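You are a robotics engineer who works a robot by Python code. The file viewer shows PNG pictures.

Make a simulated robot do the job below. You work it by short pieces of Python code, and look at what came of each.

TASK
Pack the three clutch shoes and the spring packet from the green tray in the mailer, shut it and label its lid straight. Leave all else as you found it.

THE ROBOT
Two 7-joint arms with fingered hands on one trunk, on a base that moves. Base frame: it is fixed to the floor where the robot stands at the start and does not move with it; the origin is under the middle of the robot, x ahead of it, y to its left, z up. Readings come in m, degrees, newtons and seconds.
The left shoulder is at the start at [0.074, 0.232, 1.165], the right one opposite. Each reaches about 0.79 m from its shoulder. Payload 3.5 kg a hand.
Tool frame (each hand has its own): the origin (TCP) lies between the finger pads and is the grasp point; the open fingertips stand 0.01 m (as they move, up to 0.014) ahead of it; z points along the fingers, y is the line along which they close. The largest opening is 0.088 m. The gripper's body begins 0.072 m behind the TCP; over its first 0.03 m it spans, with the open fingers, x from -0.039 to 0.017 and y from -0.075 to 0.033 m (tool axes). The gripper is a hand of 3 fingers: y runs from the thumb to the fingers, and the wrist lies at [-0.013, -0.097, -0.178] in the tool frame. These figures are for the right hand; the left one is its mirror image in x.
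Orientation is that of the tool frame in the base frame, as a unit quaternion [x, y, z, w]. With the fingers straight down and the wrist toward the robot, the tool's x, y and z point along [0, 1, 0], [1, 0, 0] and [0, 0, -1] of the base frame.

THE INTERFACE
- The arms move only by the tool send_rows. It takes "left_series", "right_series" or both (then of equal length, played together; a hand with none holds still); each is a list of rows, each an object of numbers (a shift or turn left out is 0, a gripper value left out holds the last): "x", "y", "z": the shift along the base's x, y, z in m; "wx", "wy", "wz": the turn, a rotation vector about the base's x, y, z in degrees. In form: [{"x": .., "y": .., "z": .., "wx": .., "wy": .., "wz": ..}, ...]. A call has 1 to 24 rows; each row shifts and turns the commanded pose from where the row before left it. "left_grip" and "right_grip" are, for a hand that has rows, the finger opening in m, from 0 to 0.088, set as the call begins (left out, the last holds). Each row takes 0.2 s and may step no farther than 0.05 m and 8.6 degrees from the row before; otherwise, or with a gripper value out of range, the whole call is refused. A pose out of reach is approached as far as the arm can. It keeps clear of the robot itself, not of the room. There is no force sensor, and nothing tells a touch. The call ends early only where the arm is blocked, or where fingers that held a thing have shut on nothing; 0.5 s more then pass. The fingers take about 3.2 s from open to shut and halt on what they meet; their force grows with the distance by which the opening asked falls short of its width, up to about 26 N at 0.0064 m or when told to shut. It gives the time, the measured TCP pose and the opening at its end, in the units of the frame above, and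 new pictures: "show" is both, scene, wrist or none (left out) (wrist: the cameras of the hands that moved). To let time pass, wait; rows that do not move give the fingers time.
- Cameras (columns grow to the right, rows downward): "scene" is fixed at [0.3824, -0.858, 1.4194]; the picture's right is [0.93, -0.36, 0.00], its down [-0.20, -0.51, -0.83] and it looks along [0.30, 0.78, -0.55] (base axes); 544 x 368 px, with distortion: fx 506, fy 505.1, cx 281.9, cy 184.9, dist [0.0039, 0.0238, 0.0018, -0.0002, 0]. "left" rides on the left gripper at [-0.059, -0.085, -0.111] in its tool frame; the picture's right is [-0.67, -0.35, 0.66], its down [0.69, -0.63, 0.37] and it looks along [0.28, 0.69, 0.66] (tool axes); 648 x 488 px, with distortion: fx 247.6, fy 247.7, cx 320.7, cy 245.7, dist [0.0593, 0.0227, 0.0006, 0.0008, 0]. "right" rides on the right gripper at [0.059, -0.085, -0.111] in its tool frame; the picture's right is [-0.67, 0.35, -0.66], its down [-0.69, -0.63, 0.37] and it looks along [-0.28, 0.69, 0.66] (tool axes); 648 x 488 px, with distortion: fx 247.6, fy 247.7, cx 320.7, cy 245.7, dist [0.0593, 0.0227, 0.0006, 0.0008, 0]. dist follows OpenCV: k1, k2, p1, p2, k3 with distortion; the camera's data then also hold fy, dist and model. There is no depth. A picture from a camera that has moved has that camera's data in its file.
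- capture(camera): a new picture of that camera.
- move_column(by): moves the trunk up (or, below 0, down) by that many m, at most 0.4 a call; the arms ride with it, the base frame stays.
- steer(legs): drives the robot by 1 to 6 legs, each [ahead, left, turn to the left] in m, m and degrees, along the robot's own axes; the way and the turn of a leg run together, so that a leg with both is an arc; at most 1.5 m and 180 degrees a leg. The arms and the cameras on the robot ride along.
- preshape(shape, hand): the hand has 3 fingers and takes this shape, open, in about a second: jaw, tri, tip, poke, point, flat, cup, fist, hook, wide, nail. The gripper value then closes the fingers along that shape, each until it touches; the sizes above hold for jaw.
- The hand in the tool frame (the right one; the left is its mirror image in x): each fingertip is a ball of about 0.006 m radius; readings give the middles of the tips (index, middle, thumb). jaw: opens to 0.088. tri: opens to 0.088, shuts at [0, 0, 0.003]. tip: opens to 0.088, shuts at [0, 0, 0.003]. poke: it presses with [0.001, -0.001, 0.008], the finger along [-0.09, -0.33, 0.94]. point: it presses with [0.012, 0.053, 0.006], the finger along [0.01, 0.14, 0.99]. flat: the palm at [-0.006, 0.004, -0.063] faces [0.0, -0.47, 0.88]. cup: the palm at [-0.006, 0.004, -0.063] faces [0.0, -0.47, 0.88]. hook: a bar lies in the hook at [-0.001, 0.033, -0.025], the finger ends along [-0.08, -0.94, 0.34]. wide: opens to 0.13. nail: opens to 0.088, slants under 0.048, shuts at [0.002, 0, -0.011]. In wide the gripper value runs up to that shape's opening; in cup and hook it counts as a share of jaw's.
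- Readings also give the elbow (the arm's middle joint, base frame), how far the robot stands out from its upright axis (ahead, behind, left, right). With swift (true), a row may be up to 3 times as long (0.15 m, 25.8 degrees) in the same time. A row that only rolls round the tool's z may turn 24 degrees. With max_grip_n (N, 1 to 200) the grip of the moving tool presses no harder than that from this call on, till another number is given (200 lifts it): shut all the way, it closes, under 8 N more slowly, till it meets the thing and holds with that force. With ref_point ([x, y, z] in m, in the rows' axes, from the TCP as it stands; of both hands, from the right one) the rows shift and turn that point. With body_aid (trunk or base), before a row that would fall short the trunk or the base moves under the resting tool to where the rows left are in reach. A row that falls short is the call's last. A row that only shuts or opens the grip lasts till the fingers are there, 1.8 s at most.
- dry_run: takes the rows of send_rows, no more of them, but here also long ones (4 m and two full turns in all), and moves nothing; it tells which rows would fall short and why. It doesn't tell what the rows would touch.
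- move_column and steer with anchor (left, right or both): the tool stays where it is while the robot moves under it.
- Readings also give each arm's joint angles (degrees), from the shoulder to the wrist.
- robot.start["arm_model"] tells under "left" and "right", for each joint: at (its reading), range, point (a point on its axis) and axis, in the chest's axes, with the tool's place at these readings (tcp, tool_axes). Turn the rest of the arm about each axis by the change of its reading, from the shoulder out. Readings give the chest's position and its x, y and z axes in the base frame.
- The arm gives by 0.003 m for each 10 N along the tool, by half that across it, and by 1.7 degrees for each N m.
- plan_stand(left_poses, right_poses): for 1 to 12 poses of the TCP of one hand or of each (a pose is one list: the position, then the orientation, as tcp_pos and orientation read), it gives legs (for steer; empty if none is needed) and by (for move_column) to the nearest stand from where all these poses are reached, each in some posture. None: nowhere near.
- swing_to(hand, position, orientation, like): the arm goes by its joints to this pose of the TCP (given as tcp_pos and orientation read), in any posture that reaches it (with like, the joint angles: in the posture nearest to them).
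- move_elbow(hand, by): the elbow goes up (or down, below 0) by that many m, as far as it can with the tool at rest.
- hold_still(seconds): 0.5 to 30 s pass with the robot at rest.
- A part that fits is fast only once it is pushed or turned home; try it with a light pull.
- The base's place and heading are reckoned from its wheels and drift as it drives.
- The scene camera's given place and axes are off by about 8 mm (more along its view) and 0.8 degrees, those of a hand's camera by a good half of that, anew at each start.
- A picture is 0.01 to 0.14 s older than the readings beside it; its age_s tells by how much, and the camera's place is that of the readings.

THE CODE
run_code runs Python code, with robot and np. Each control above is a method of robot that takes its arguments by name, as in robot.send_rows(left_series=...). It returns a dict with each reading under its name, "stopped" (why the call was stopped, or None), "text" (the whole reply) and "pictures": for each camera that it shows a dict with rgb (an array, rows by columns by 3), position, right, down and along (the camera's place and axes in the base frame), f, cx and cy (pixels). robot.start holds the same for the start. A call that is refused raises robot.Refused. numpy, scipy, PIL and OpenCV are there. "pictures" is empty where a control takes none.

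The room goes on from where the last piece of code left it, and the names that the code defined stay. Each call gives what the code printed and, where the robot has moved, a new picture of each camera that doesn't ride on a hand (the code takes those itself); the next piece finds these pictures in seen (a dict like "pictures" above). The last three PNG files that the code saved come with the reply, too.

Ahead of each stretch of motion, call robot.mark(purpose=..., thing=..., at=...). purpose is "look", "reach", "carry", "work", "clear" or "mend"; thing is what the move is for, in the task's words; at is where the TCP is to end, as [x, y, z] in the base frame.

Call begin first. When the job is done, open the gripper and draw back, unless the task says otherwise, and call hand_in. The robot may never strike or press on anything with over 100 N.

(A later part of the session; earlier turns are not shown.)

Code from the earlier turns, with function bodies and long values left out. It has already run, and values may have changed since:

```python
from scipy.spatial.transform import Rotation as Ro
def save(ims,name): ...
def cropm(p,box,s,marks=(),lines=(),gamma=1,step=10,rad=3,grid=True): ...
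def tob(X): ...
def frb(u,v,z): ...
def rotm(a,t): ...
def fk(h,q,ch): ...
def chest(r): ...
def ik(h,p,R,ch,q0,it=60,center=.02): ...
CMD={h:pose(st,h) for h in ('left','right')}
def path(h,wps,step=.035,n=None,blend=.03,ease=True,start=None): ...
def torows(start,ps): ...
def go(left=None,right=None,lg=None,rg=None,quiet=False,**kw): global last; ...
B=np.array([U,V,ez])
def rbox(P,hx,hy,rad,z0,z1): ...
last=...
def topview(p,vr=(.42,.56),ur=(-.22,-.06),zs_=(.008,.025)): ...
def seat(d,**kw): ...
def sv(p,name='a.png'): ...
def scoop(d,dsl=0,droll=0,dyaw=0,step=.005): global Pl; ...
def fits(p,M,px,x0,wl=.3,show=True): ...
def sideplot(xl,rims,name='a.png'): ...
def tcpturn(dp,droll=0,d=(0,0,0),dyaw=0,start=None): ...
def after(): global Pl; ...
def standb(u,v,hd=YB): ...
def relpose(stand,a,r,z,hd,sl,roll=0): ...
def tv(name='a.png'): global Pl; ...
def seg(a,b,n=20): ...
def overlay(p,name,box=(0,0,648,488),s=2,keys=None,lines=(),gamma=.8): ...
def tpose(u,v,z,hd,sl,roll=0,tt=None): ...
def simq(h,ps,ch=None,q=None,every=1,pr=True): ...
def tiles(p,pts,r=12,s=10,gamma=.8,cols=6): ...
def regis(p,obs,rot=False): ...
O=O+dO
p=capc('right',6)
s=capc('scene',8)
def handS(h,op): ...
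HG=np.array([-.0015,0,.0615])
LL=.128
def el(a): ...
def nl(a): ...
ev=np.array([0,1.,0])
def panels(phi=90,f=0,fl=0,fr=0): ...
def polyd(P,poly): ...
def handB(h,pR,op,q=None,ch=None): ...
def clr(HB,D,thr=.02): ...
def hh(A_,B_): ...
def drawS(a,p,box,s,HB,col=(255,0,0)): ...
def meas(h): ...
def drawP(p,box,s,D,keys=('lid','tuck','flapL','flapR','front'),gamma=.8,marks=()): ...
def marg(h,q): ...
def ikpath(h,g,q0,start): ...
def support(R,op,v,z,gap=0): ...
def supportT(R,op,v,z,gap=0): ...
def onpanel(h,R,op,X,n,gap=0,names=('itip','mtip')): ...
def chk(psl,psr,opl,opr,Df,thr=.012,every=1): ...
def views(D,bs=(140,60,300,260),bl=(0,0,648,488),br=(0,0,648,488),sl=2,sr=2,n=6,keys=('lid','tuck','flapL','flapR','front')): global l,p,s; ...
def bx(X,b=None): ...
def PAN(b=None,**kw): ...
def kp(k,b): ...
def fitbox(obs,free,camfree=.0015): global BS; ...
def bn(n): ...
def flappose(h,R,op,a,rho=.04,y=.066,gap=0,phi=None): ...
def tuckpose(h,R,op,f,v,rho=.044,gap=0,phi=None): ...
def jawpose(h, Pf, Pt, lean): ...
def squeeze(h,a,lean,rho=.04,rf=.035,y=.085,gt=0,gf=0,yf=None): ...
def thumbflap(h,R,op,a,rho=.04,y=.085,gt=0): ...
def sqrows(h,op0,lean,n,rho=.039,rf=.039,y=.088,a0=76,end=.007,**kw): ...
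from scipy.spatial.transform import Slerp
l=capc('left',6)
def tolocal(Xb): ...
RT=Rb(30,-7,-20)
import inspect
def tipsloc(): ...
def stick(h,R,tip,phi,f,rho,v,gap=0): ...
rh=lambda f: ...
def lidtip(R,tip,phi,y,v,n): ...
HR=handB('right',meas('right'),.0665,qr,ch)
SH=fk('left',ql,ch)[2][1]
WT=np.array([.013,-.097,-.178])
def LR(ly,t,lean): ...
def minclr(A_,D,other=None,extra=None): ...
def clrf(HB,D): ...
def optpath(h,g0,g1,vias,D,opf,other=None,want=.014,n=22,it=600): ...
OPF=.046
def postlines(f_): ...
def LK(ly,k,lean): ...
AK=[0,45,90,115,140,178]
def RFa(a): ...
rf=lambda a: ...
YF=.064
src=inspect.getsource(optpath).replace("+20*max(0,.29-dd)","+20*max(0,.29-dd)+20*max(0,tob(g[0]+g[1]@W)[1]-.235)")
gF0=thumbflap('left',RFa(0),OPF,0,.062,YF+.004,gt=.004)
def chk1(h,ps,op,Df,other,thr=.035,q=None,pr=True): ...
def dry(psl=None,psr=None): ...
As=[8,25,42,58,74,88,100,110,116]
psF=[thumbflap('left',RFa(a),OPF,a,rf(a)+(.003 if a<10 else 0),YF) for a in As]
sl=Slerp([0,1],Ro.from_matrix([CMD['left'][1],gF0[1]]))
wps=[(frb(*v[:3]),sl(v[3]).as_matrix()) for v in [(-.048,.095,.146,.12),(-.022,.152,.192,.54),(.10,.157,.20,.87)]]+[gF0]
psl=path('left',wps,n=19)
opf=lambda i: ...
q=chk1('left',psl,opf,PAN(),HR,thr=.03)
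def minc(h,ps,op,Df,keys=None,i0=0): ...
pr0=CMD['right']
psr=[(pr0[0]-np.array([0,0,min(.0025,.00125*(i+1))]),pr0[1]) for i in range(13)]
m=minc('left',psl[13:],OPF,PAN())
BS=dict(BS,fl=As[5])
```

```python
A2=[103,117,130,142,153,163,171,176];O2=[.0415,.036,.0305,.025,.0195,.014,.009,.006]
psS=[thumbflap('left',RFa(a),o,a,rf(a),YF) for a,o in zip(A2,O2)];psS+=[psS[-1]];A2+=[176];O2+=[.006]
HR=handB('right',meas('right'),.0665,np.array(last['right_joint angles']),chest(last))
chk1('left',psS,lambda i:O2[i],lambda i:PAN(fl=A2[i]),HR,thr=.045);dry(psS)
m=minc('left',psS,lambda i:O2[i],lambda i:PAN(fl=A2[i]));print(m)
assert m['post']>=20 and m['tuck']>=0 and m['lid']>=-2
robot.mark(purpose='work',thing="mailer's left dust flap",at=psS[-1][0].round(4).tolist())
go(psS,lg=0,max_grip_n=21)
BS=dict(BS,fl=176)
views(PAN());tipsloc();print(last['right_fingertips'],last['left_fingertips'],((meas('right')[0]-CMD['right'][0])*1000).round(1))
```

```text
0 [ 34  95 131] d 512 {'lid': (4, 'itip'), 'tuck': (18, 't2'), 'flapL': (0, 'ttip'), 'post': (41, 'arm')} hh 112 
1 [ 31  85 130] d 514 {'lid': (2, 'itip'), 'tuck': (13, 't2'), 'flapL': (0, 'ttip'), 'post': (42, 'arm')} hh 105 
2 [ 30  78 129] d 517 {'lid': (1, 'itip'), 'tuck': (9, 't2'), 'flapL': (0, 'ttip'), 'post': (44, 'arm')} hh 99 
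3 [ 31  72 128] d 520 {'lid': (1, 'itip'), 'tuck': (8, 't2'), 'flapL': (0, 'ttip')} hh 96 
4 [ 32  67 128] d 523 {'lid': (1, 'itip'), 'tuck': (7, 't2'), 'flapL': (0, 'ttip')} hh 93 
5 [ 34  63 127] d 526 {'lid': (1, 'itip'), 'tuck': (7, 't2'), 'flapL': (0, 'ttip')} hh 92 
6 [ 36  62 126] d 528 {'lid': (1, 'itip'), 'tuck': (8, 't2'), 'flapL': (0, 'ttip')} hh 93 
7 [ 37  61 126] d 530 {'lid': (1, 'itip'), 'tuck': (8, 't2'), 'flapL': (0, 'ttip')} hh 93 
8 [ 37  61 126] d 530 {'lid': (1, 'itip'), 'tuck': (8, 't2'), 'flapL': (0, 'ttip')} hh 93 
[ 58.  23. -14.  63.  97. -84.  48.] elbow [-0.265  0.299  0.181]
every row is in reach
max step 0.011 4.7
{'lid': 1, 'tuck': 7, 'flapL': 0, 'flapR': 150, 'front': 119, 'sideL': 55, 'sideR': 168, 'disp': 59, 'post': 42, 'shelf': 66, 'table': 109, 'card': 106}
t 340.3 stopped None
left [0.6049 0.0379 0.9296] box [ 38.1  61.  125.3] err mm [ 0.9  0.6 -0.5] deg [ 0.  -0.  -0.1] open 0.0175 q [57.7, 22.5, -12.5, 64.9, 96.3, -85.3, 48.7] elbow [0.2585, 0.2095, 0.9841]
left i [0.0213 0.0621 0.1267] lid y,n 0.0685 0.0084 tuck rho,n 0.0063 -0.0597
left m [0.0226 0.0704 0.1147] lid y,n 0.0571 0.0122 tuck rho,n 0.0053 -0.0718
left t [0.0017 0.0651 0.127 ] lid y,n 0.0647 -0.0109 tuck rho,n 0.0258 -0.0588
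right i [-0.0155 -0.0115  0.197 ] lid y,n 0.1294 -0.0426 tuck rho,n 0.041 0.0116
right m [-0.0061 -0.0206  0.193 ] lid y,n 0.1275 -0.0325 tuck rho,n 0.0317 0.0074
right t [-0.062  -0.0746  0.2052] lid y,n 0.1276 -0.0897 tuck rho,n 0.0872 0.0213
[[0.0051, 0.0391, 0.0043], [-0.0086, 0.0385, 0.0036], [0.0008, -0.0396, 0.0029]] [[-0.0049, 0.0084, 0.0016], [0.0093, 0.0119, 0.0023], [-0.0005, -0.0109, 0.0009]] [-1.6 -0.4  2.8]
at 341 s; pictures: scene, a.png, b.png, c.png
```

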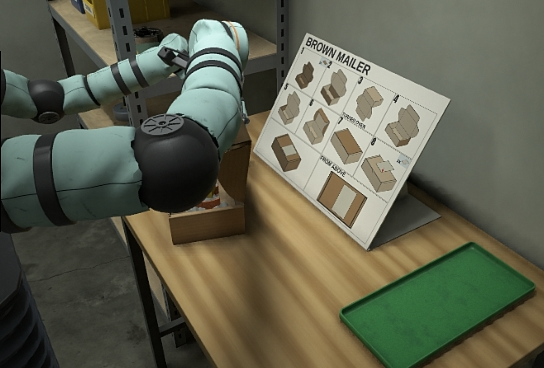

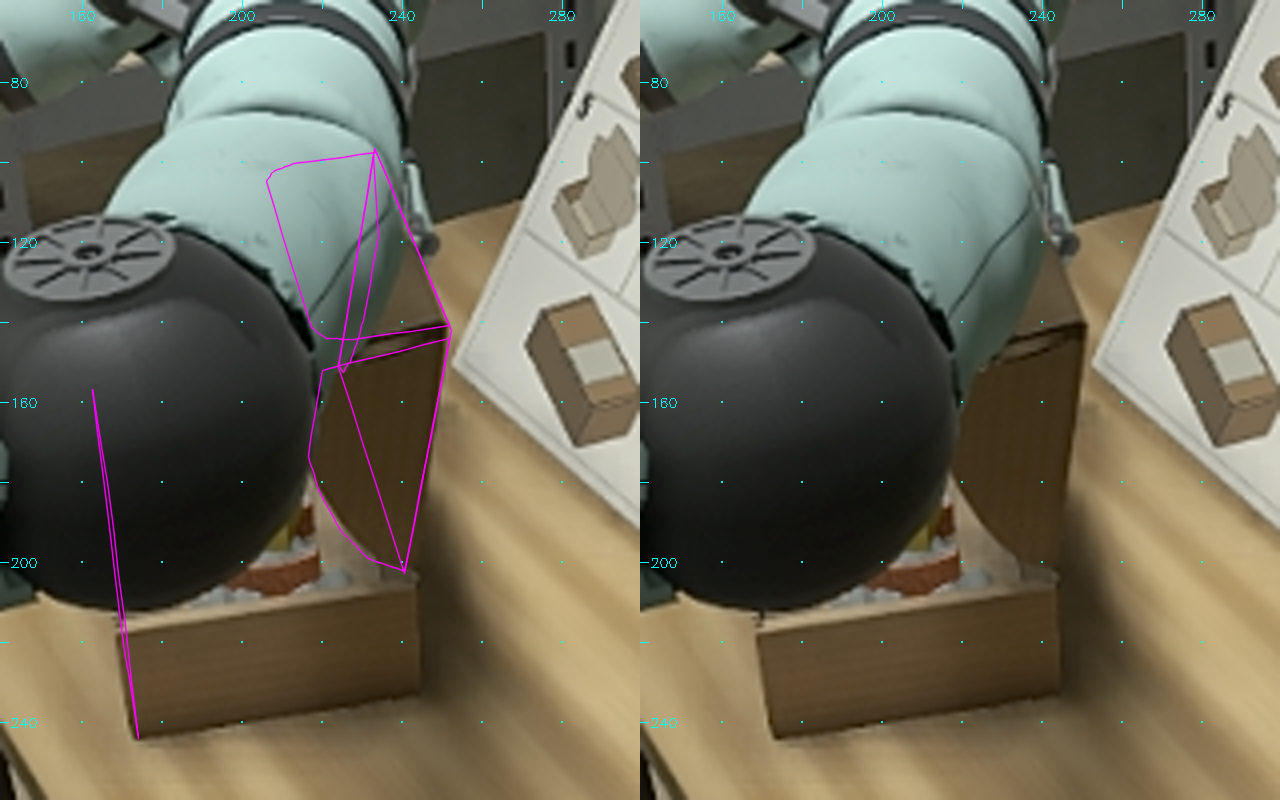

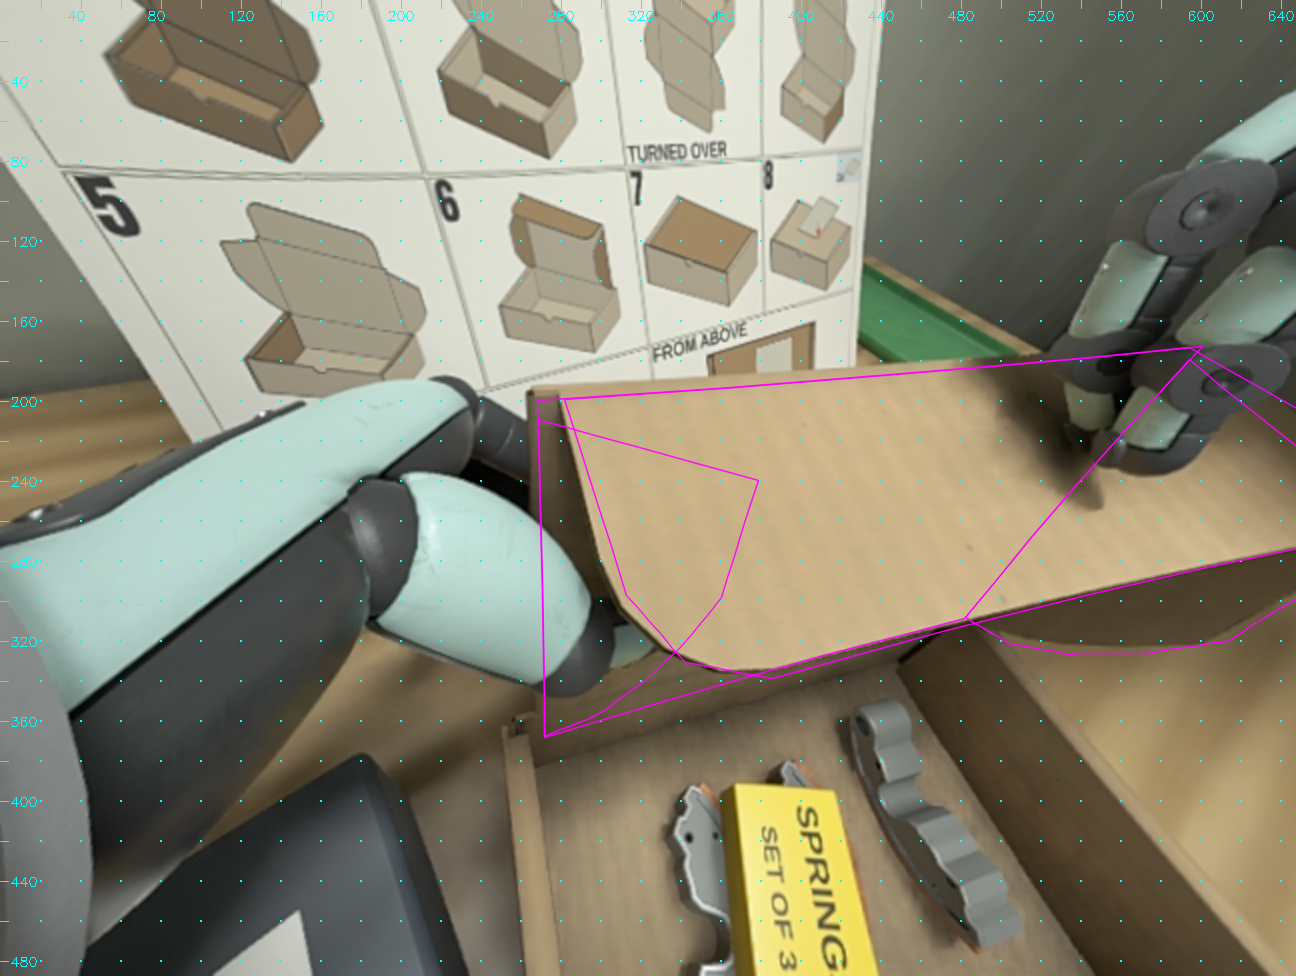

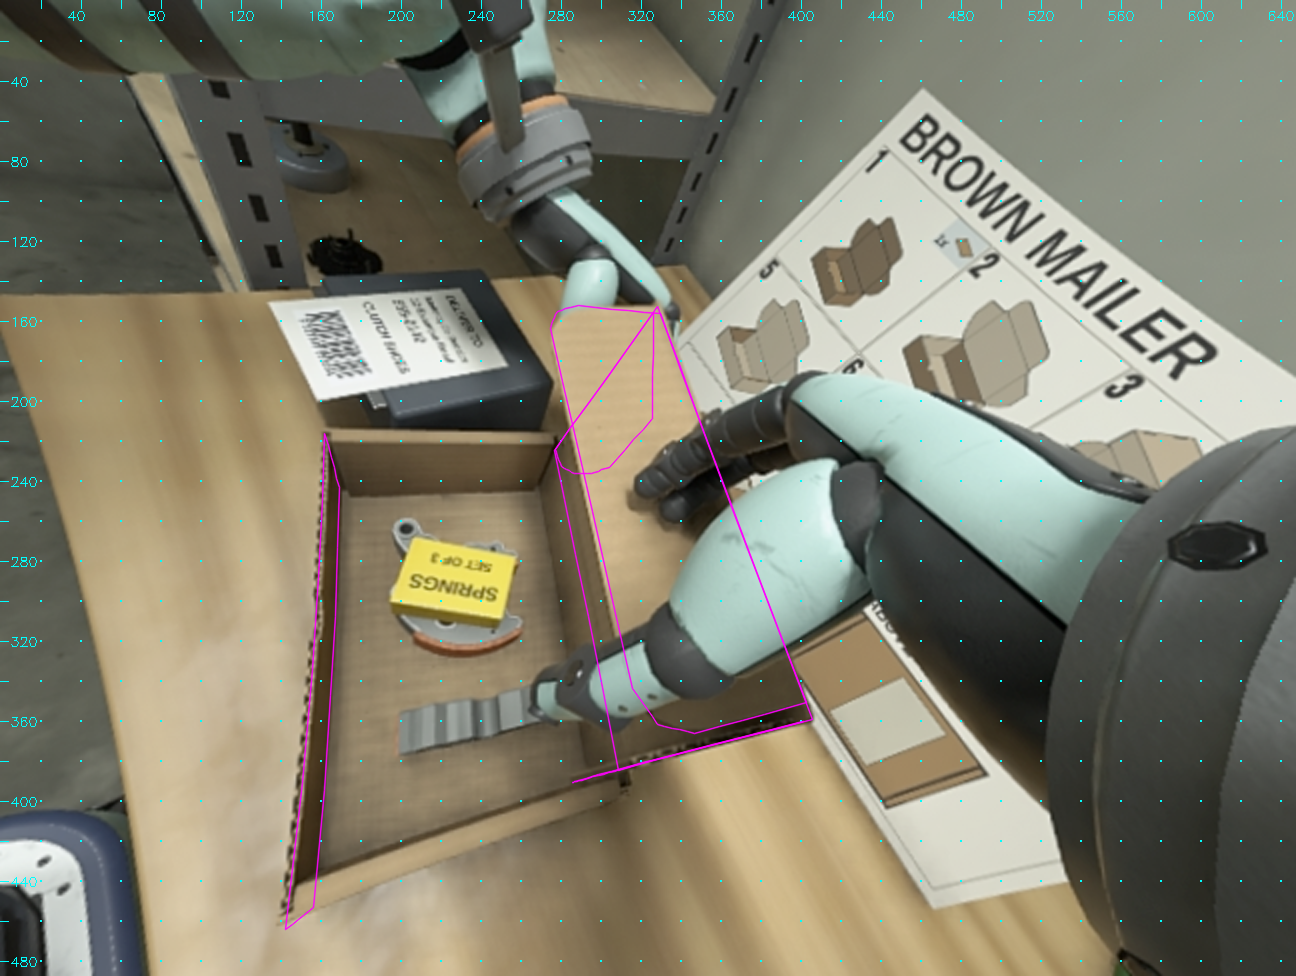

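```python
def PAN2(**kw):
    D=PAN(**kw)
    D['back']=bx(np.array([[-.0015,-.11,0],[-.0015,.11,0],[-.0015,.11,.06],[-.0015,-.11,.06]]))
    D['outL']=bx(np.array([[-.133,.1085,0],[0,.1085,0],[0,.1085,.06],[-.133,.1085,.06]]))
    D['outR']=bx(np.array([[-.133,-.1085,0],[0,-.1085,0],[0,-.1085,.06],[-.133,-.1085,.06]]))
    return D
ch=chest(last);ql=np.array(last['left_joint angles']);qr=np.array(last['right_joint angles']);SH=fk('left',ql,ch)[2][1]
D80=PAN2(phi=84,fl=88);res=[]
for op in(.03,.046,.06,.075):
 for ly in(10,0,-10,-20,-30,-40):
  for k in(-20,-10,0,10):
   for lean in(15,25,35,45,55):
    R=LK(ly,k,lean)
    for v in np.arange(.06,.101,.005):
        g=onpanel('left',R,op,bx([-.0015,v,.048]),bn([1,0,0]));d=np.linalg.norm(g[0]+R@WT-SH)
        if d>.578: continue
        A_=handB('left',g,op);keep=[i for i,n_ in enumerate(A_[0]) if n_ not in('itip','mtip','i0','m0')]
        c=clr(([A_[0][i] for i in keep],A_[1][keep],A_[2][keep]),D80,1)
        if min(c[k_][0] for k_ in('lid','flapL','tuck','sideL','outL','back'))>=3 and c['disp'][0]>=6:
            res.append((round(v,3),op,ly,k,lean,round(d,3),tob(g[0]+R@WT).round(3).tolist(),{k_:c[k_] for k_ in('lid','flapL','outL','back','disp')}));break
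res.sort(key=lambda x:(x[0],x[5]))
for r_ in res[:25]:print(r_)
```

```text
(np.float64(0.07), 0.075, -10, 10, 45, np.float64(0.532), [-0.006, 0.245, 0.186], {'lid': (5, 'i2'), 'flapL': (4, 't2'), 'outL': (7, 'm2'), 'back': (6, 'm1'), 'disp': (12, 't1')})
(np.float64(0.08), 0.075, 0, 10, 45, np.float64(0.505), [-0.033, 0.241, 0.191], {'lid': (6, 'i2'), 'flapL': (3, 't2'), 'outL': (4, 'm1'), 'back': (4, 'm1'), 'disp': (7, 'me')})
(np.float64(0.09), 0.075, 0, 10, 35, np.float64(0.499), [-0.033, 0.228, 0.212], {'lid': (7, 'i1'), 'flapL': (4, 't2'), 'outL': (3, 'm1'), 'back': (5, 'm1'), 'disp': (10, 'm2')})
at 341 s; pictures: none, as the robot has not moved
```

```python
from scipy.optimize import differential_evolution
nm0=handS('left',.05)[0];keep=[i for i,n_ in enumerate(nm0) if n_ not in('itip','mtip','i0','m0')]
Ds=[v for ph in(86,60,25) for k_,v in PAN2(phi=ph,fl=87).items() if k_ in(('lid','flapL','sideL','outL','back') if ph==86 else('lid','flapL'))]
def bracepose(x):
    op,ly,k,lean,v,z=x;R=LK(ly,k,lean);return onpanel('left',R,op,bx([-.0015,v,z]),bn([1,0,0]))
def bc(x,pr=False):
    g=bracepose(x);A_=handB('left',g,x[0]);P,r=A_[1][keep],A_[2][keep]
    c1=min((polyd(P,v)-r-.0015).min() for v in Ds);c2=(rbox(A_[1]-[-.014,.198,0],.07,.059,.001,0,.073)-A_[2]).min();d=np.linalg.norm(g[0]+g[1]@WT-SH);w=tob(g[0]+g[1]@WT)
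    zi=A_[1][0][2]
    if pr:print(np.round(x,3),round(c1,4),round(c2,4),round(d,3),w.round(3),[tolocal(A_[1][nm0.index(k)]).round(4) for k in('itip','mtip','ttip')])
    return x[4]+20*max(0,.006-c1)+20*max(0,.012-c2)+20*max(0,d-.574)+20*max(0,w[1]-.238)+20*max(0,zi-.056)
for sd in(0,1):
    r_=differential_evolution(bc,[(.0,.088),(-60,15),(-10,45),(10,60),(0,.1),(.035,.055)],seed=sd,maxiter=40,popsize=12,polish=False);bc(r_.x,True)
    g=bracepose(r_.x);q,e=ikpath('left',g,ql,CMD['left']);print(q.round(),e,clr(handB('left',g,r_.x[0],q,ch),D80,.05))
```

```text
[  0.085 -25.875  24.696  15.873   0.074   0.052] 0.0062 0.0121 0.574 [0.05  0.188 0.251] [array([0.006 , 0.0675, 0.0549]), array([0.0097, 0.0796, 0.0489]), array([-0.0714,  0.1144,  0.09  ])]
[  73.   20.  -24.   40.  103. -111.   23.] 5.095343054102116e-05 {'lid': (3, 'itip'), 'tuck': (23, 'p1'), 'flapL': (7, 'te'), 'sideL': (17, 'm0'), 'back': (0, 'itip'), 'outL': (23, 'm0'), 'disp': (12, 'ttip'), 'table': (43, 'mtip')}
[  0.086 -25.114  24.502  17.937   0.073   0.053] 0.0065 0.0135 0.574 [0.05  0.193 0.25 ] [array([0.006 , 0.0672, 0.0559]), array([0.0094, 0.0793, 0.0496]), array([-0.0733,  0.1135,  0.0914])]
[  72.   20.  -23.   40.  104. -111.   25.] 5.1690642504295666e-05 {'lid': (2, 'itip'), 'tuck': (26, 'p1'), 'flapL': (8, 't2'), 'sideL': (17, 'm0'), 'back': (0, 'itip'), 'outL': (23, 'm0'), 'disp': (14, 'ttip'), 'table': (44, 'mtip')}
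at 341 s; pictures: none, as the robot has not moved
```

```python
tipR=np.array(last['right_fingertips'][1]);AXV=bn(ev)@B
def kR(phi): return -np.interp(phi,[10,30,102.3],[56,50,0])
def closepose(phi,f,v,rho0=.037,gap=0):
    k=kR(phi);R=rotm(AXV,np.radians(k))@RT;roll=np.radians((102.3-104)-(phi-f)+k)
    return stick('right',R,tipR,phi,f,rho0-.006*roll,v,gap)
for ph,f in((102.3,104),(84,104),(65,105),(45,106),(30,107),(24,106),(17,99)):
    g=closepose(ph,f,.035);q,e=ikpath('right',g,qr,CMD['right']);A_=handB('right',g,.0665,q,ch);Ps=fk('right',q,ch)[2]
    print(ph,q.round(),round(e,3),round(np.linalg.norm(Ps[5]-Ps[1]),3),clr(A_,PAN2(phi=ph,f=f,fl=88),.03),[tolocal(A_[1][nm0.index(k)]).round(3).tolist() for k in('itip','mtip','ttip','ctip')],'elbow',tob(Ps[3]).round(2))
HL=handB('left',meas('left'),.008,ql,ch)
for v in(.02,.03,.04,.05): print(v,hh(HL,handB('right',closepose(102.3,104,v),.0665)))
for vR in(.025,.04):
    sw=[handB('right',closepose(ph,105,vR),.0665) for ph in(86,70,55,40,25)];PW=np.vstack([a[1] for a in sw]);RW=np.concatenate([a[2] for a in sw]);Dt=[PAN(phi=ph,f=105)['tuck'] for ph in(86,75,60)]
    def bc2(x,pr=False):
        A_=handB('left',bracepose(x),x[0]);d=(np.linalg.norm(A_[1][:,None]-PW[None],axis=-1)-A_[2][:,None]-RW[None]).min();c=min((polyd(A_[1],v)-A_[2]).min() for v in Dt)
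        if pr:print('hh',d.round(3),c.round(3))
        return bc(x,pr)+20*max(0,.022-d)+20*max(0,.012-c)+20*max(0,A_[1][0][2]-.053)
    r_=differential_evolution(bc2,[(.05,.088),(-45,5),(0,40),(10,55),(.05,.1),(.04,.055)],seed=0,maxiter=45,popsize=12,polish=False);print(vR);bc2(r_.x,True)
```

```text
102.3 [ 88.  38. -60.  82. 105. -75.  57.] 0.0 0.481 {'lid': (25, 'm1'), 'tuck': (0, 'mtip')} [[-0.02, 0.044, 0.198], [-0.01, 0.035, 0.193], [-0.066, -0.019, 0.206], [-0.099, -0.033, 0.337]] elbow [-0.22 -0.31  0.33]
84 [ 89.  41. -67. 101.  85. -71.  74.] 0.0 0.419 {'lid': (23, 'm1'), 'tuck': (0, 'mtip')} [[-0.061, 0.044, 0.186], [-0.051, 0.035, 0.184], [-0.108, -0.019, 0.184], [-0.168, -0.033, 0.305]] elbow [-0.22 -0.33  0.34]
65 [ 86.  38. -72. 113.  64. -80.  91.] 0.0 0.371 {'lid': (20, 'm1'), 'tuck': (0, 'mtip')} [[-0.098, 0.044, 0.161], [-0.087, 0.035, 0.161], [-0.143, -0.019, 0.149], [-0.229, -0.033, 0.252]] elbow [-0.22 -0.32  0.32]
45 [ 77.  31. -76. 119.  45. -95.  99.] 0.0 0.348 {'lid': (17, 'm1'), 'tuck': (0, 'mtip')} [[-0.126, 0.044, 0.123], [-0.115, 0.035, 0.126], [-0.166, -0.019, 0.1], [-0.275, -0.033, 0.181]] elbow [-0.23 -0.3   0.26]
30 [  68.   26.  -80.  117.   28. -101.   97.] 0.0 0.355 {'lid': (14, 'm1'), 'tuck': (0, 'mtip'), 'front': (23, 'itip')} [[-0.137, 0.044, 0.09], [-0.127, 0.035, 0.095], [-0.173, -0.019, 0.06], [-0.294, -0.033, 0.12]] elbow [-0.25 -0.29  0.21]
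24 [  65.   25.  -81.  116.   23. -100.   96.] 0.0 0.36 {'lid': (12, 'm1'), 'tuck': (0, 'mtip'), 'front': (12, 'itip')} [[-0.14, 0.044, 0.077], [-0.13, 0.035, 0.082], [-0.175, -0.019, 0.046], [-0.298, -0.033, 0.102]] elbow [-0.26 -0.28  0.19]
17 [  62.   23.  -82.  114.   18. -100.   95.] 0.0 0.367 {'lid': (13, 'm1'), 'tuck': (0, 'mtip'), 'front': (1, 'mtip'), 'table': (24, 'ttip')} [[-0.145, 0.044, 0.062], [-0.136, 0.035, 0.067], [-0.179, -0.019, 0.03], [-0.304, -0.033, 0.081]] elbow [-0.27 -0.28  0.17]
0.02 (63, 't2', 'itip')
0.03 (55, 't2', 'itip')
0.04 (47, 't2', 'itip')
0.05 (40, 't2', 'itip')
0.025
hh 0.04 0.024
[  0.088 -22.992  26.448  16.556   0.076   0.048] 0.0061 0.0131 0.574 [0.049 0.188 0.25 ] [array([0.006 , 0.0698, 0.0514]), array([0.0089, 0.0822, 0.0455]), array([-0.0748,  0.1135,  0.0911])]
0.04
hh 0.026 0.025
[  0.087 -23.028  25.447  16.512   0.077   0.05 ] 0.0063 0.0123 0.571 [0.047 0.189 0.251] [array([0.006 , 0.0704, 0.0526]), array([0.009 , 0.0828, 0.0467]), array([-0.0743,  0.1137,  0.0903])]
at 341 s; pictures: none, as the robot has not moved
```

```python
xb=r_.x.copy();VR=.04
c0=CMD['right'];dl=bn(ev*(VR+.0206)+el(102.3-104)*(.0365-.0317))@B+np.array([0,0,.0005])
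psr=[(c0[0]+dl*t+np.array([0,0,z]),c0[1]) for t,z in((.15,.002),(.5,.003),(.85,.002),(1,0))]
print(minc('right',psr,.0665,PAN()));dry(None,psr)
robot.mark(purpose='work',thing="mailer's tuck flap",at=psr[-1][0].round(4).tolist())
go(None,psr);tipsloc()
A3=[167,157,146,133,119,103,88,80];O3=[.0115+.0055*i for i in range(8)]
psU=[thumbflap('left',RFa(a),o,a,rf(a),YF) for a,o in zip(A3,O3)]
m=minc('left',psU,lambda i:O3[i],lambda i:PAN(fl=A3[i]));print(m);assert m['post']>=20 and m['tuck']>=0 and m['lid']>=-2
robot.mark(purpose='clear',thing="mailer's left dust flap",at=psU[-1][0].round(4).tolist())
go(psU,lg=.052)
BS=dict(BS,fl=88)
views(PAN());tipsloc();print(last['right_fingertips'],last['left_fingertips'],((meas('right')[0]-CMD['right'][0])*1000).round(1))
```

```text
{'lid': 20, 'tuck': -2, 'flapL': 30, 'flapR': 44, 'front': 151, 'sideL': 136, 'sideR': 142, 'disp': 143, 'post': 292, 'shelf': 294, 'table': 185, 'card': 194}
every row is in reach
max step 0.021 0.0
t 341.9 stopped None
right [ 0.5469 -0.0069  1.007 ] box [-27.7  28.6 202.7] err mm [-1.6 -0.5  1.7] deg [ 0.1 -0.2 -0.2] open 0.0679 q [94.2, 39.8, -70.4, 82.0, 109.1, -66.6, 55.6] elbow [0.4291, -0.3774, 1.1688]
left i [0.0178 0.0633 0.1302] lid y,n 0.0713 0.0042 tuck rho,n 0.0096 -0.0561
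left m [0.0185 0.072  0.1182] lid y,n 0.0596 0.0074 tuck rho,n 0.0093 -0.0681
left t [0.0034 0.0657 0.1293] lid y,n 0.0673 -0.0097 tuck rho,n 0.0241 -0.0565
right i [-0.0202  0.0488  0.1961] lid y,n 0.1275 -0.0469 tuck rho,n 0.0456 0.0109
right m [-0.0096  0.038   0.1923] lid y,n 0.126 -0.0358 tuck rho,n 0.0352 0.0067
right t [-0.0669 -0.0141  0.2047] lid y,n 0.126 -0.0944 tuck rho,n 0.0921 0.0209
{'lid': -1, 'tuck': 7, 'flapL': 0, 'flapR': 151, 'front': 118, 'sideL': 55, 'sideR': 169, 'disp': 52, 'post': 40, 'shelf': 67, 'table': 110, 'card': 100}
t 344.1 stopped None
left [0.6004 0.0876 0.9353] box [ 43.6 110.6 131. ] err mm [-0.1  0.3  0.5] deg [0.  0.  0.1] open 0.0527 q [60.5, 29.5, -19.1, 72.7, 86.8, -92.0, 52.6] elbow [0.2584, 0.2378, 1.0049]
left i [0.034  0.1125 0.1266] lid y,n 0.0712 0.0208 tuck rho,n -0.0064 -0.0601
left m [0.0325 0.1234 0.1203] lid y,n 0.0647 0.0207 tuck rho,n -0.0048 -0.0665
left t [-0.0297  0.1113  0.1322] lid y,n 0.063 -0.0426 tuck rho,n 0.0571 -0.0527
right i [-0.0201  0.0498  0.1967] lid y,n 0.1282 -0.0469 tuck rho,n 0.0455 0.0115
right m [-0.0101  0.0416  0.1932] lid y,n 0.1268 -0.0365 tuck rho,n 0.0357 0.0077
right t [-0.0664 -0.0134  0.2051] lid y,n 0.1264 -0.094 tuck rho,n 0.0916 0.0212
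[[0.0051, 0.0391, 0.0043], [-0.0082, 0.0395, 0.0032], [0.0008, -0.0396, 0.0029]] [[-0.004, 0.0317, 0.0024], [0.0087, 0.0318, 0.0028], [-0.0001, -0.0321, 0.0036]] [-1.2  0.3  2.2]
at 344 s; pictures: scene, a.png, b.png, c.png
```

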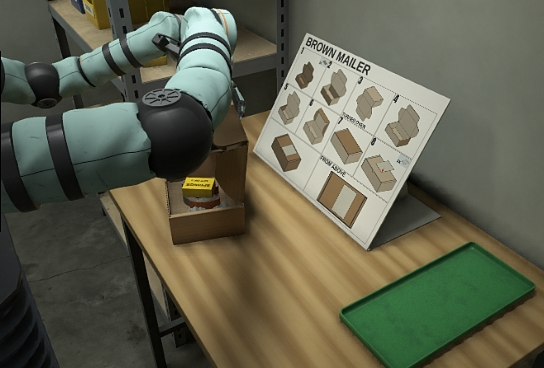

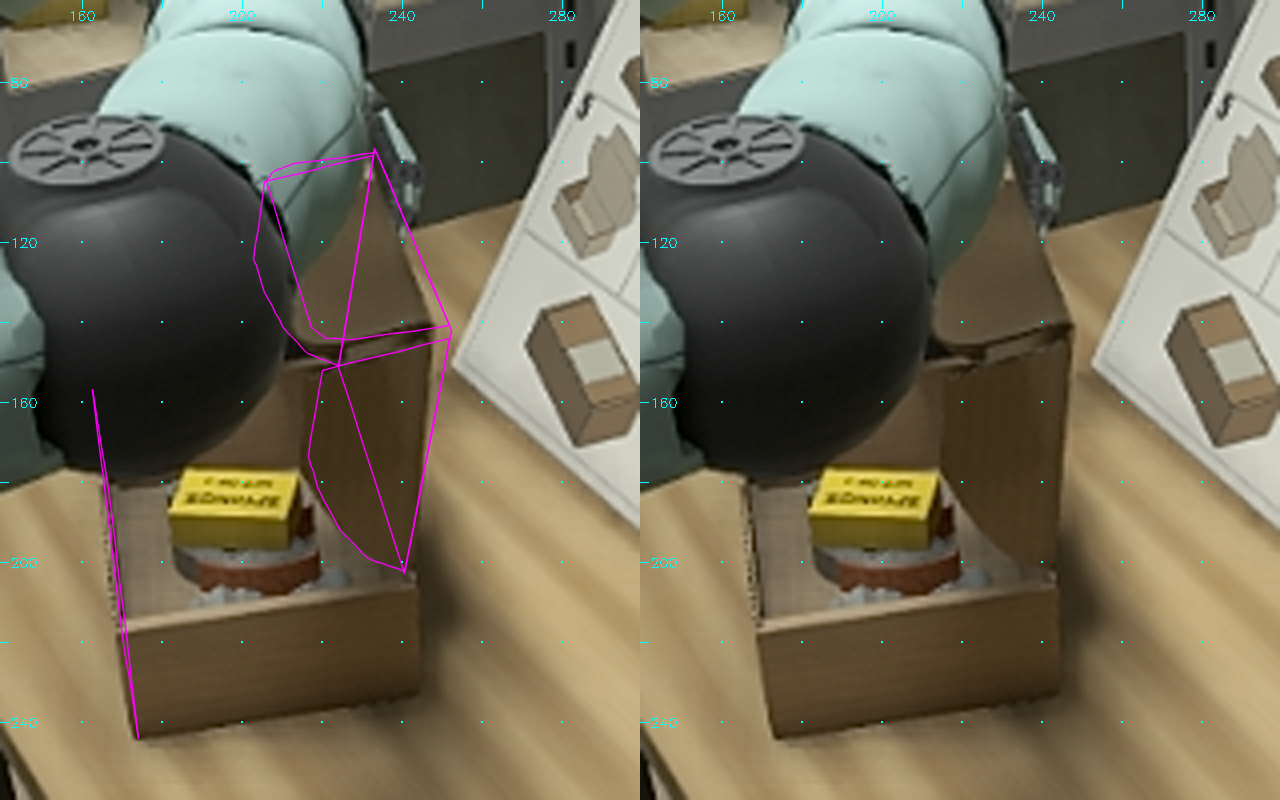

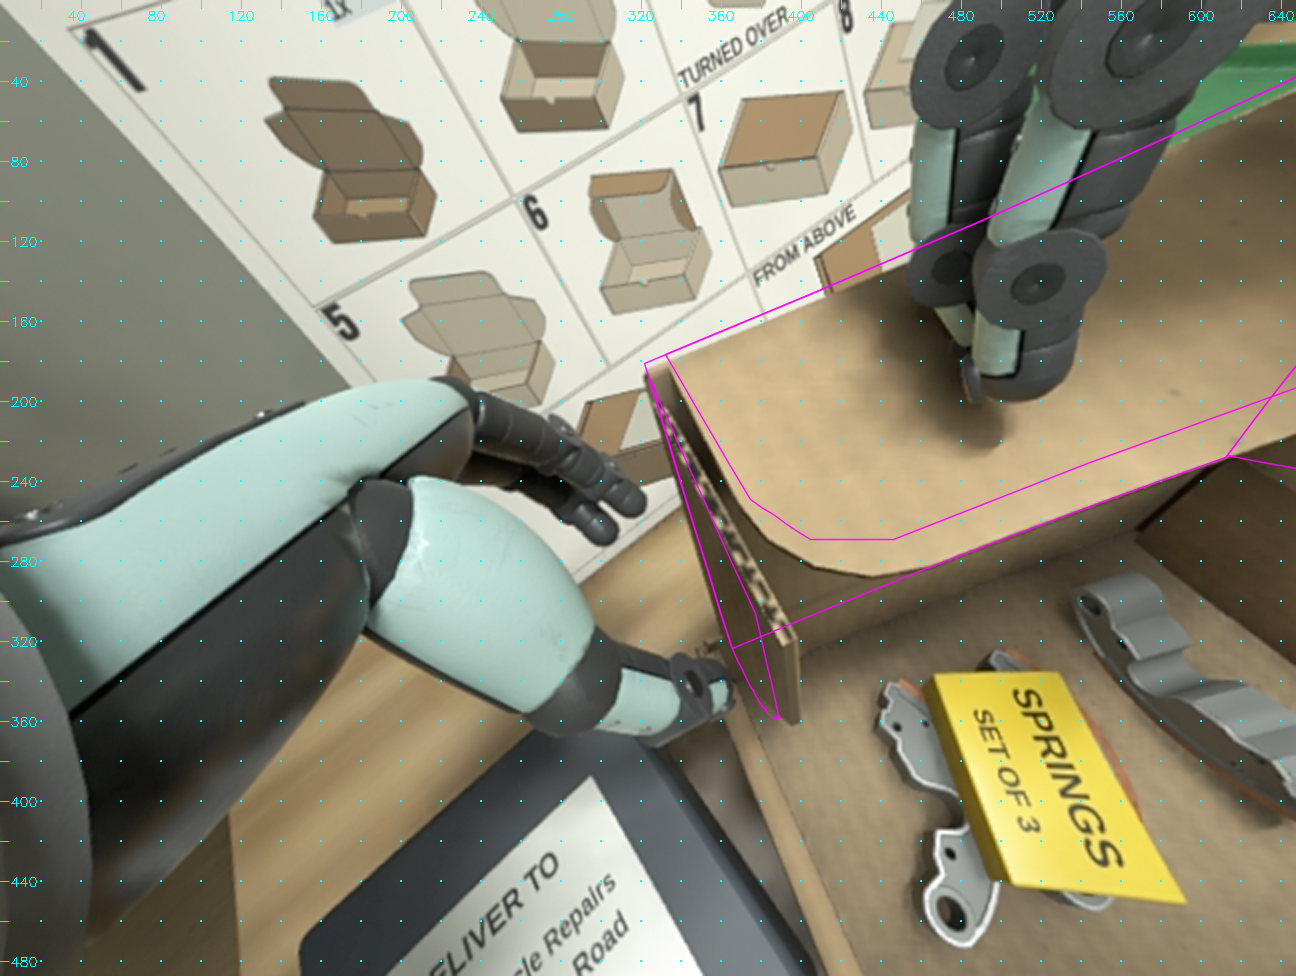

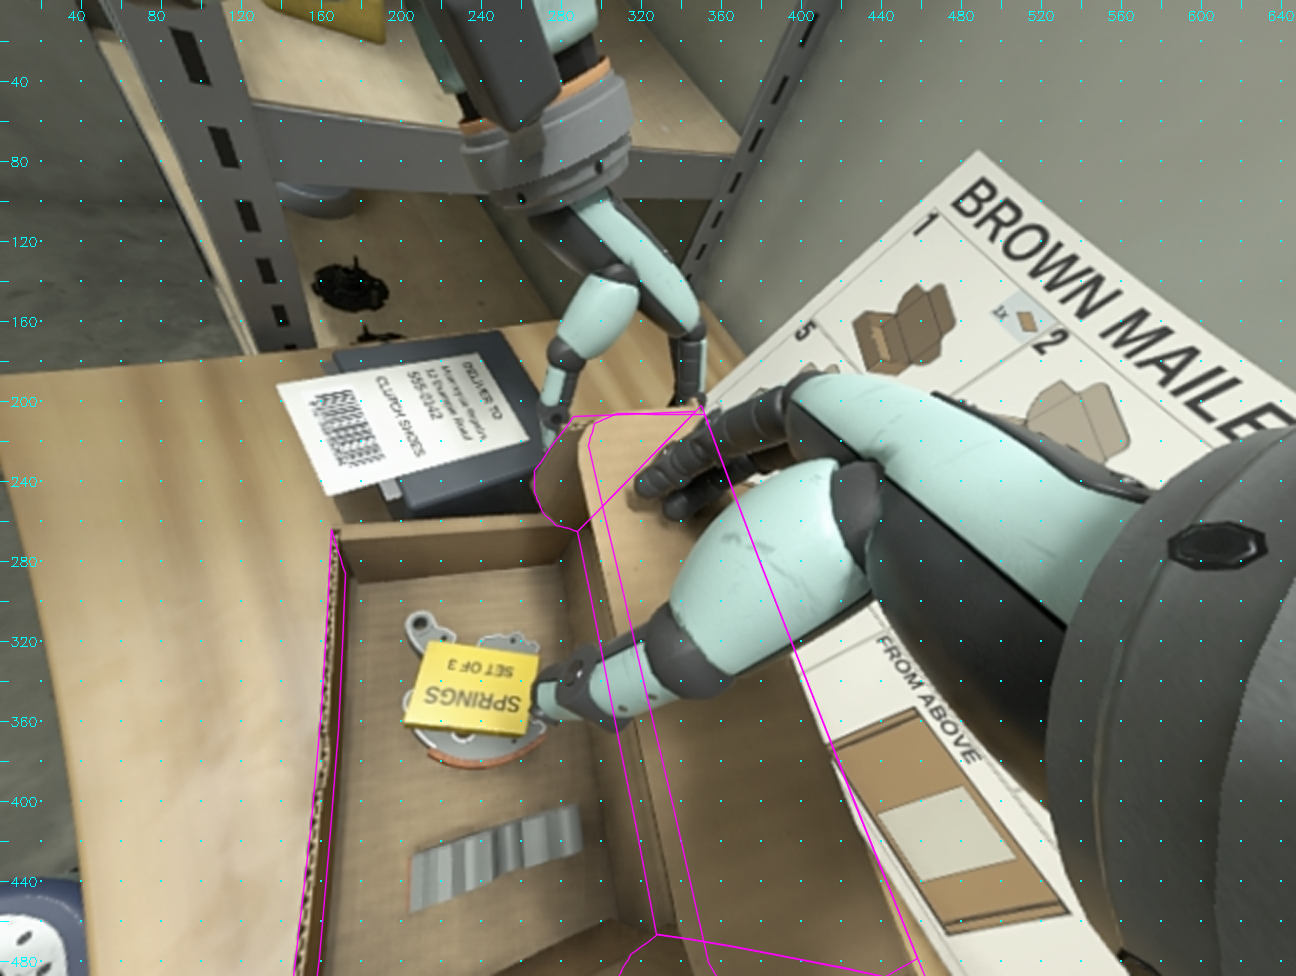

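```python
save([cropm(s,(150,120,270,260),7,step=10,gamma=.7)],'a.png')
save([cropm(l,(300,160,520,400),4,step=10,gamma=.7)],'b.png')
save([cropm(p,(140,180,380,330),5,step=10,gamma=.7)],'c.png')
```

```text
at 344 s; pictures: a.png, b.png, c.png
```

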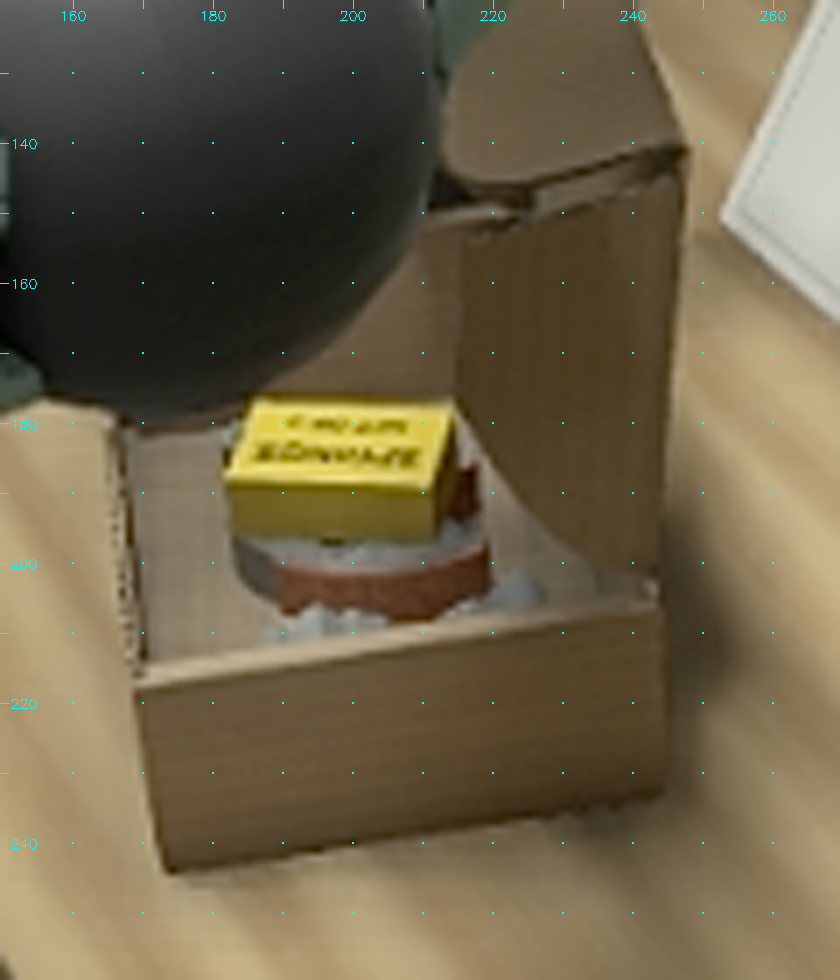

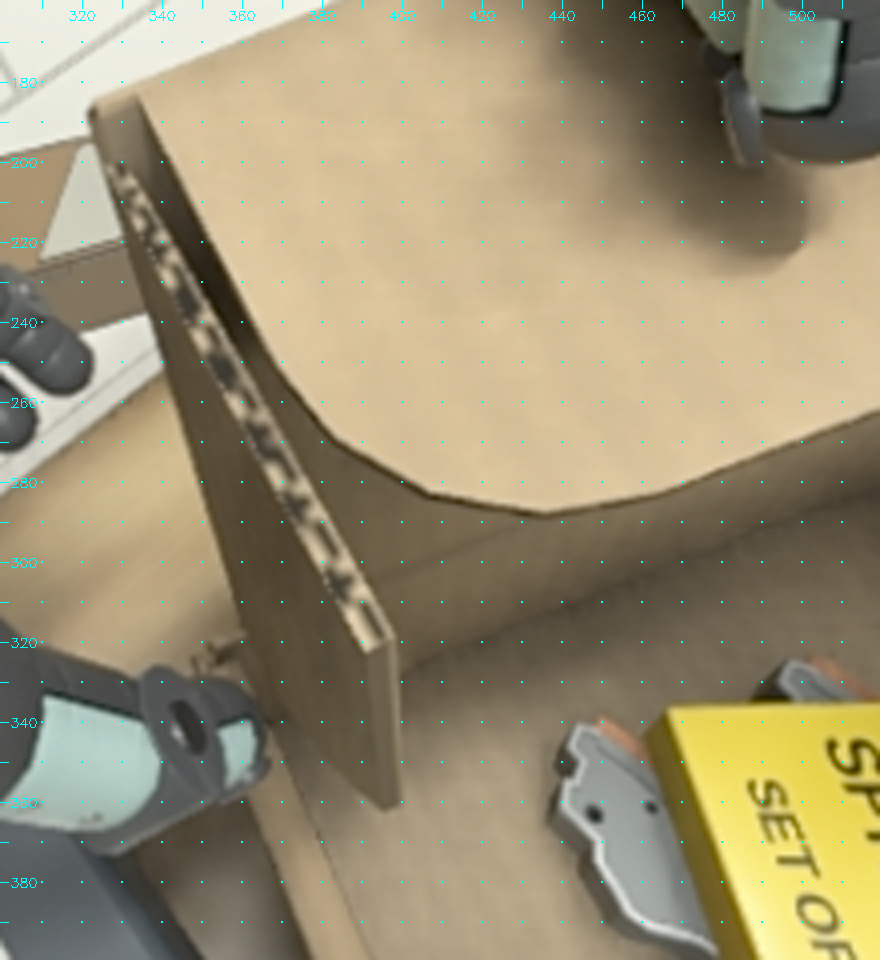

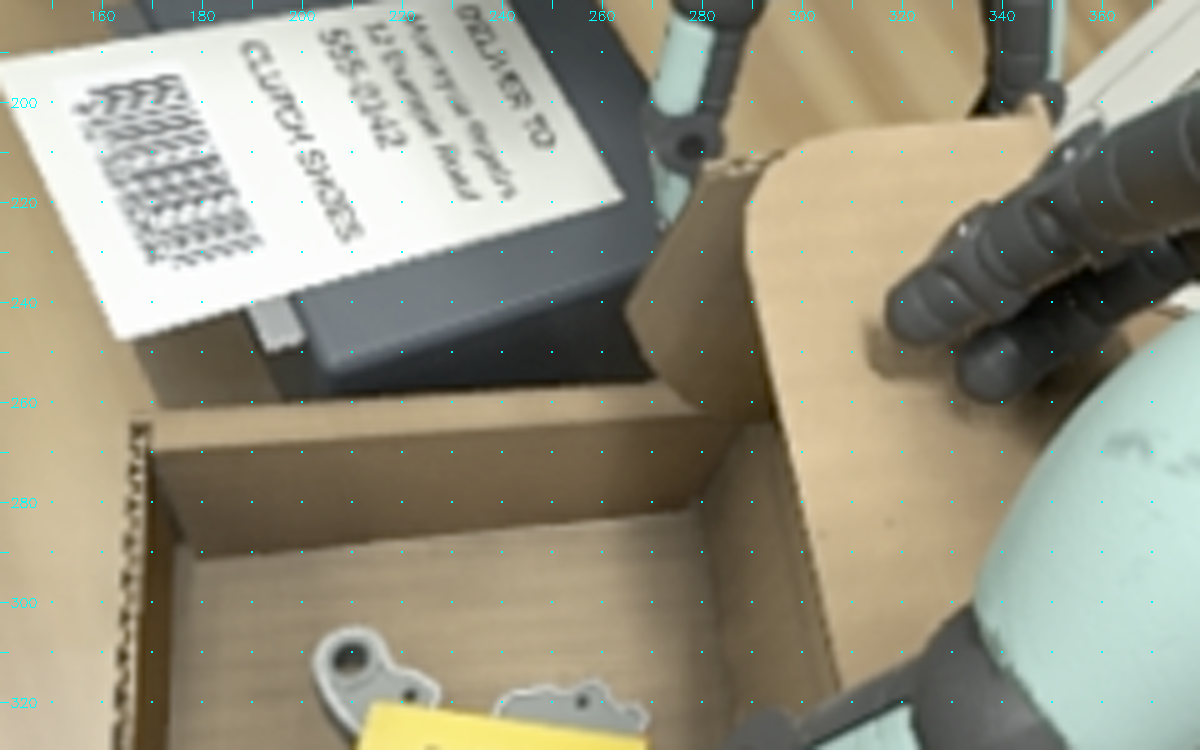

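```python
fitbox([(p,{'FLt':(165.5,262.5),'BLf':(279,281.5),('lid',2):(346,199),('flapL',5):(280.5,213),('flapL',4):(264.5,241.5)}),
 (l,{('flapL',5):(394.5,321),('flapL',4):(396.5,361),('lid',2):(323,188),('tuck',1):(334,185),'BLt':(346.5,323)}),
 (s,{'FRt':(168.3,217.8),'FRb':(173,244.3),'BRb':(244.7,233),'BRt':(244,206),('lid',3):(247,141.5),('flapR',5):(216.5,153.5),('flapR',4):(214.3,176)})],['du','dv','yaw','phi','fl','fr'])
def tuckfrom():
    pR=meas('right');X=tolocal((pR[0]+pR[1]@np.array(last['right_fingertips'][1])-O)@B.T);d=X-(HG+el(BS['phi'])*LL);rr=np.hypot(d[0],d[2])
    psi=np.degrees(np.arctan2(d[2],-d[0])-np.arcsin(.0075/rr));return BS['phi']-psi,np.sqrt(rr**2-.0075**2),X[1]
print(tuckfrom());BS['f']=float(tuckfrom()[0]);tipsloc()
save(drawP(l,(0,0,648,488),2,PAN()),'b.png')
```

```text
{'du': 0.0078, 'dv': 0.0005, 'yaw': -18.5241, 'phi': 97.3686, 'f': 104, 'fl': 93.5659, 'fr': 91.4163} [-0.8 -1.3  3.7  1.3  1.7 -0.3 -0.  -0.   0.2] [ 0.7  0.1  0.3 -0.3 -0.5  0.8 -0.4  0.1 -0.1 -0.8 -0.3 -0.5  1.5 -0.7
 -0.8  1.   0.4  0.3  0.7  0.3 -0.7 -0.9  1.   0.5  0.7 -0.1  1.4 -0.1
  0.9 -0.5  0.1 -0.6 -0.8  0.7 -0.1  0.4 -1.2  0.6 -0.2 -0.3 -0.1 -0.
  0.2]
(np.float64(103.16239840493444), np.float64(0.02713501822717315), np.float64(0.042141350336033695))
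left i [0.0306 0.1135 0.1266] lid y,n 0.0687 0.0235 tuck rho,n -0.0093 -0.0631
left m [0.029  0.1243 0.1203] lid y,n 0.0622 0.0227 tuck rho,n -0.0071 -0.0692
left t [-0.0331  0.1116  0.1322] lid y,n 0.066 -0.0404 tuck rho,n 0.0534 -0.0511
right i [-0.0229  0.0502  0.1967] lid y,n 0.1314 -0.0385 tuck rho,n 0.0367 0.012
right m [-0.0128  0.0421  0.1932] lid y,n 0.1291 -0.0281 tuck rho,n 0.0271 0.0075
right t [-0.0686 -0.0134  0.2051] lid y,n 0.1338 -0.0849 tuck rho,n 0.0814 0.025
at 344 s; pictures: b.png
```

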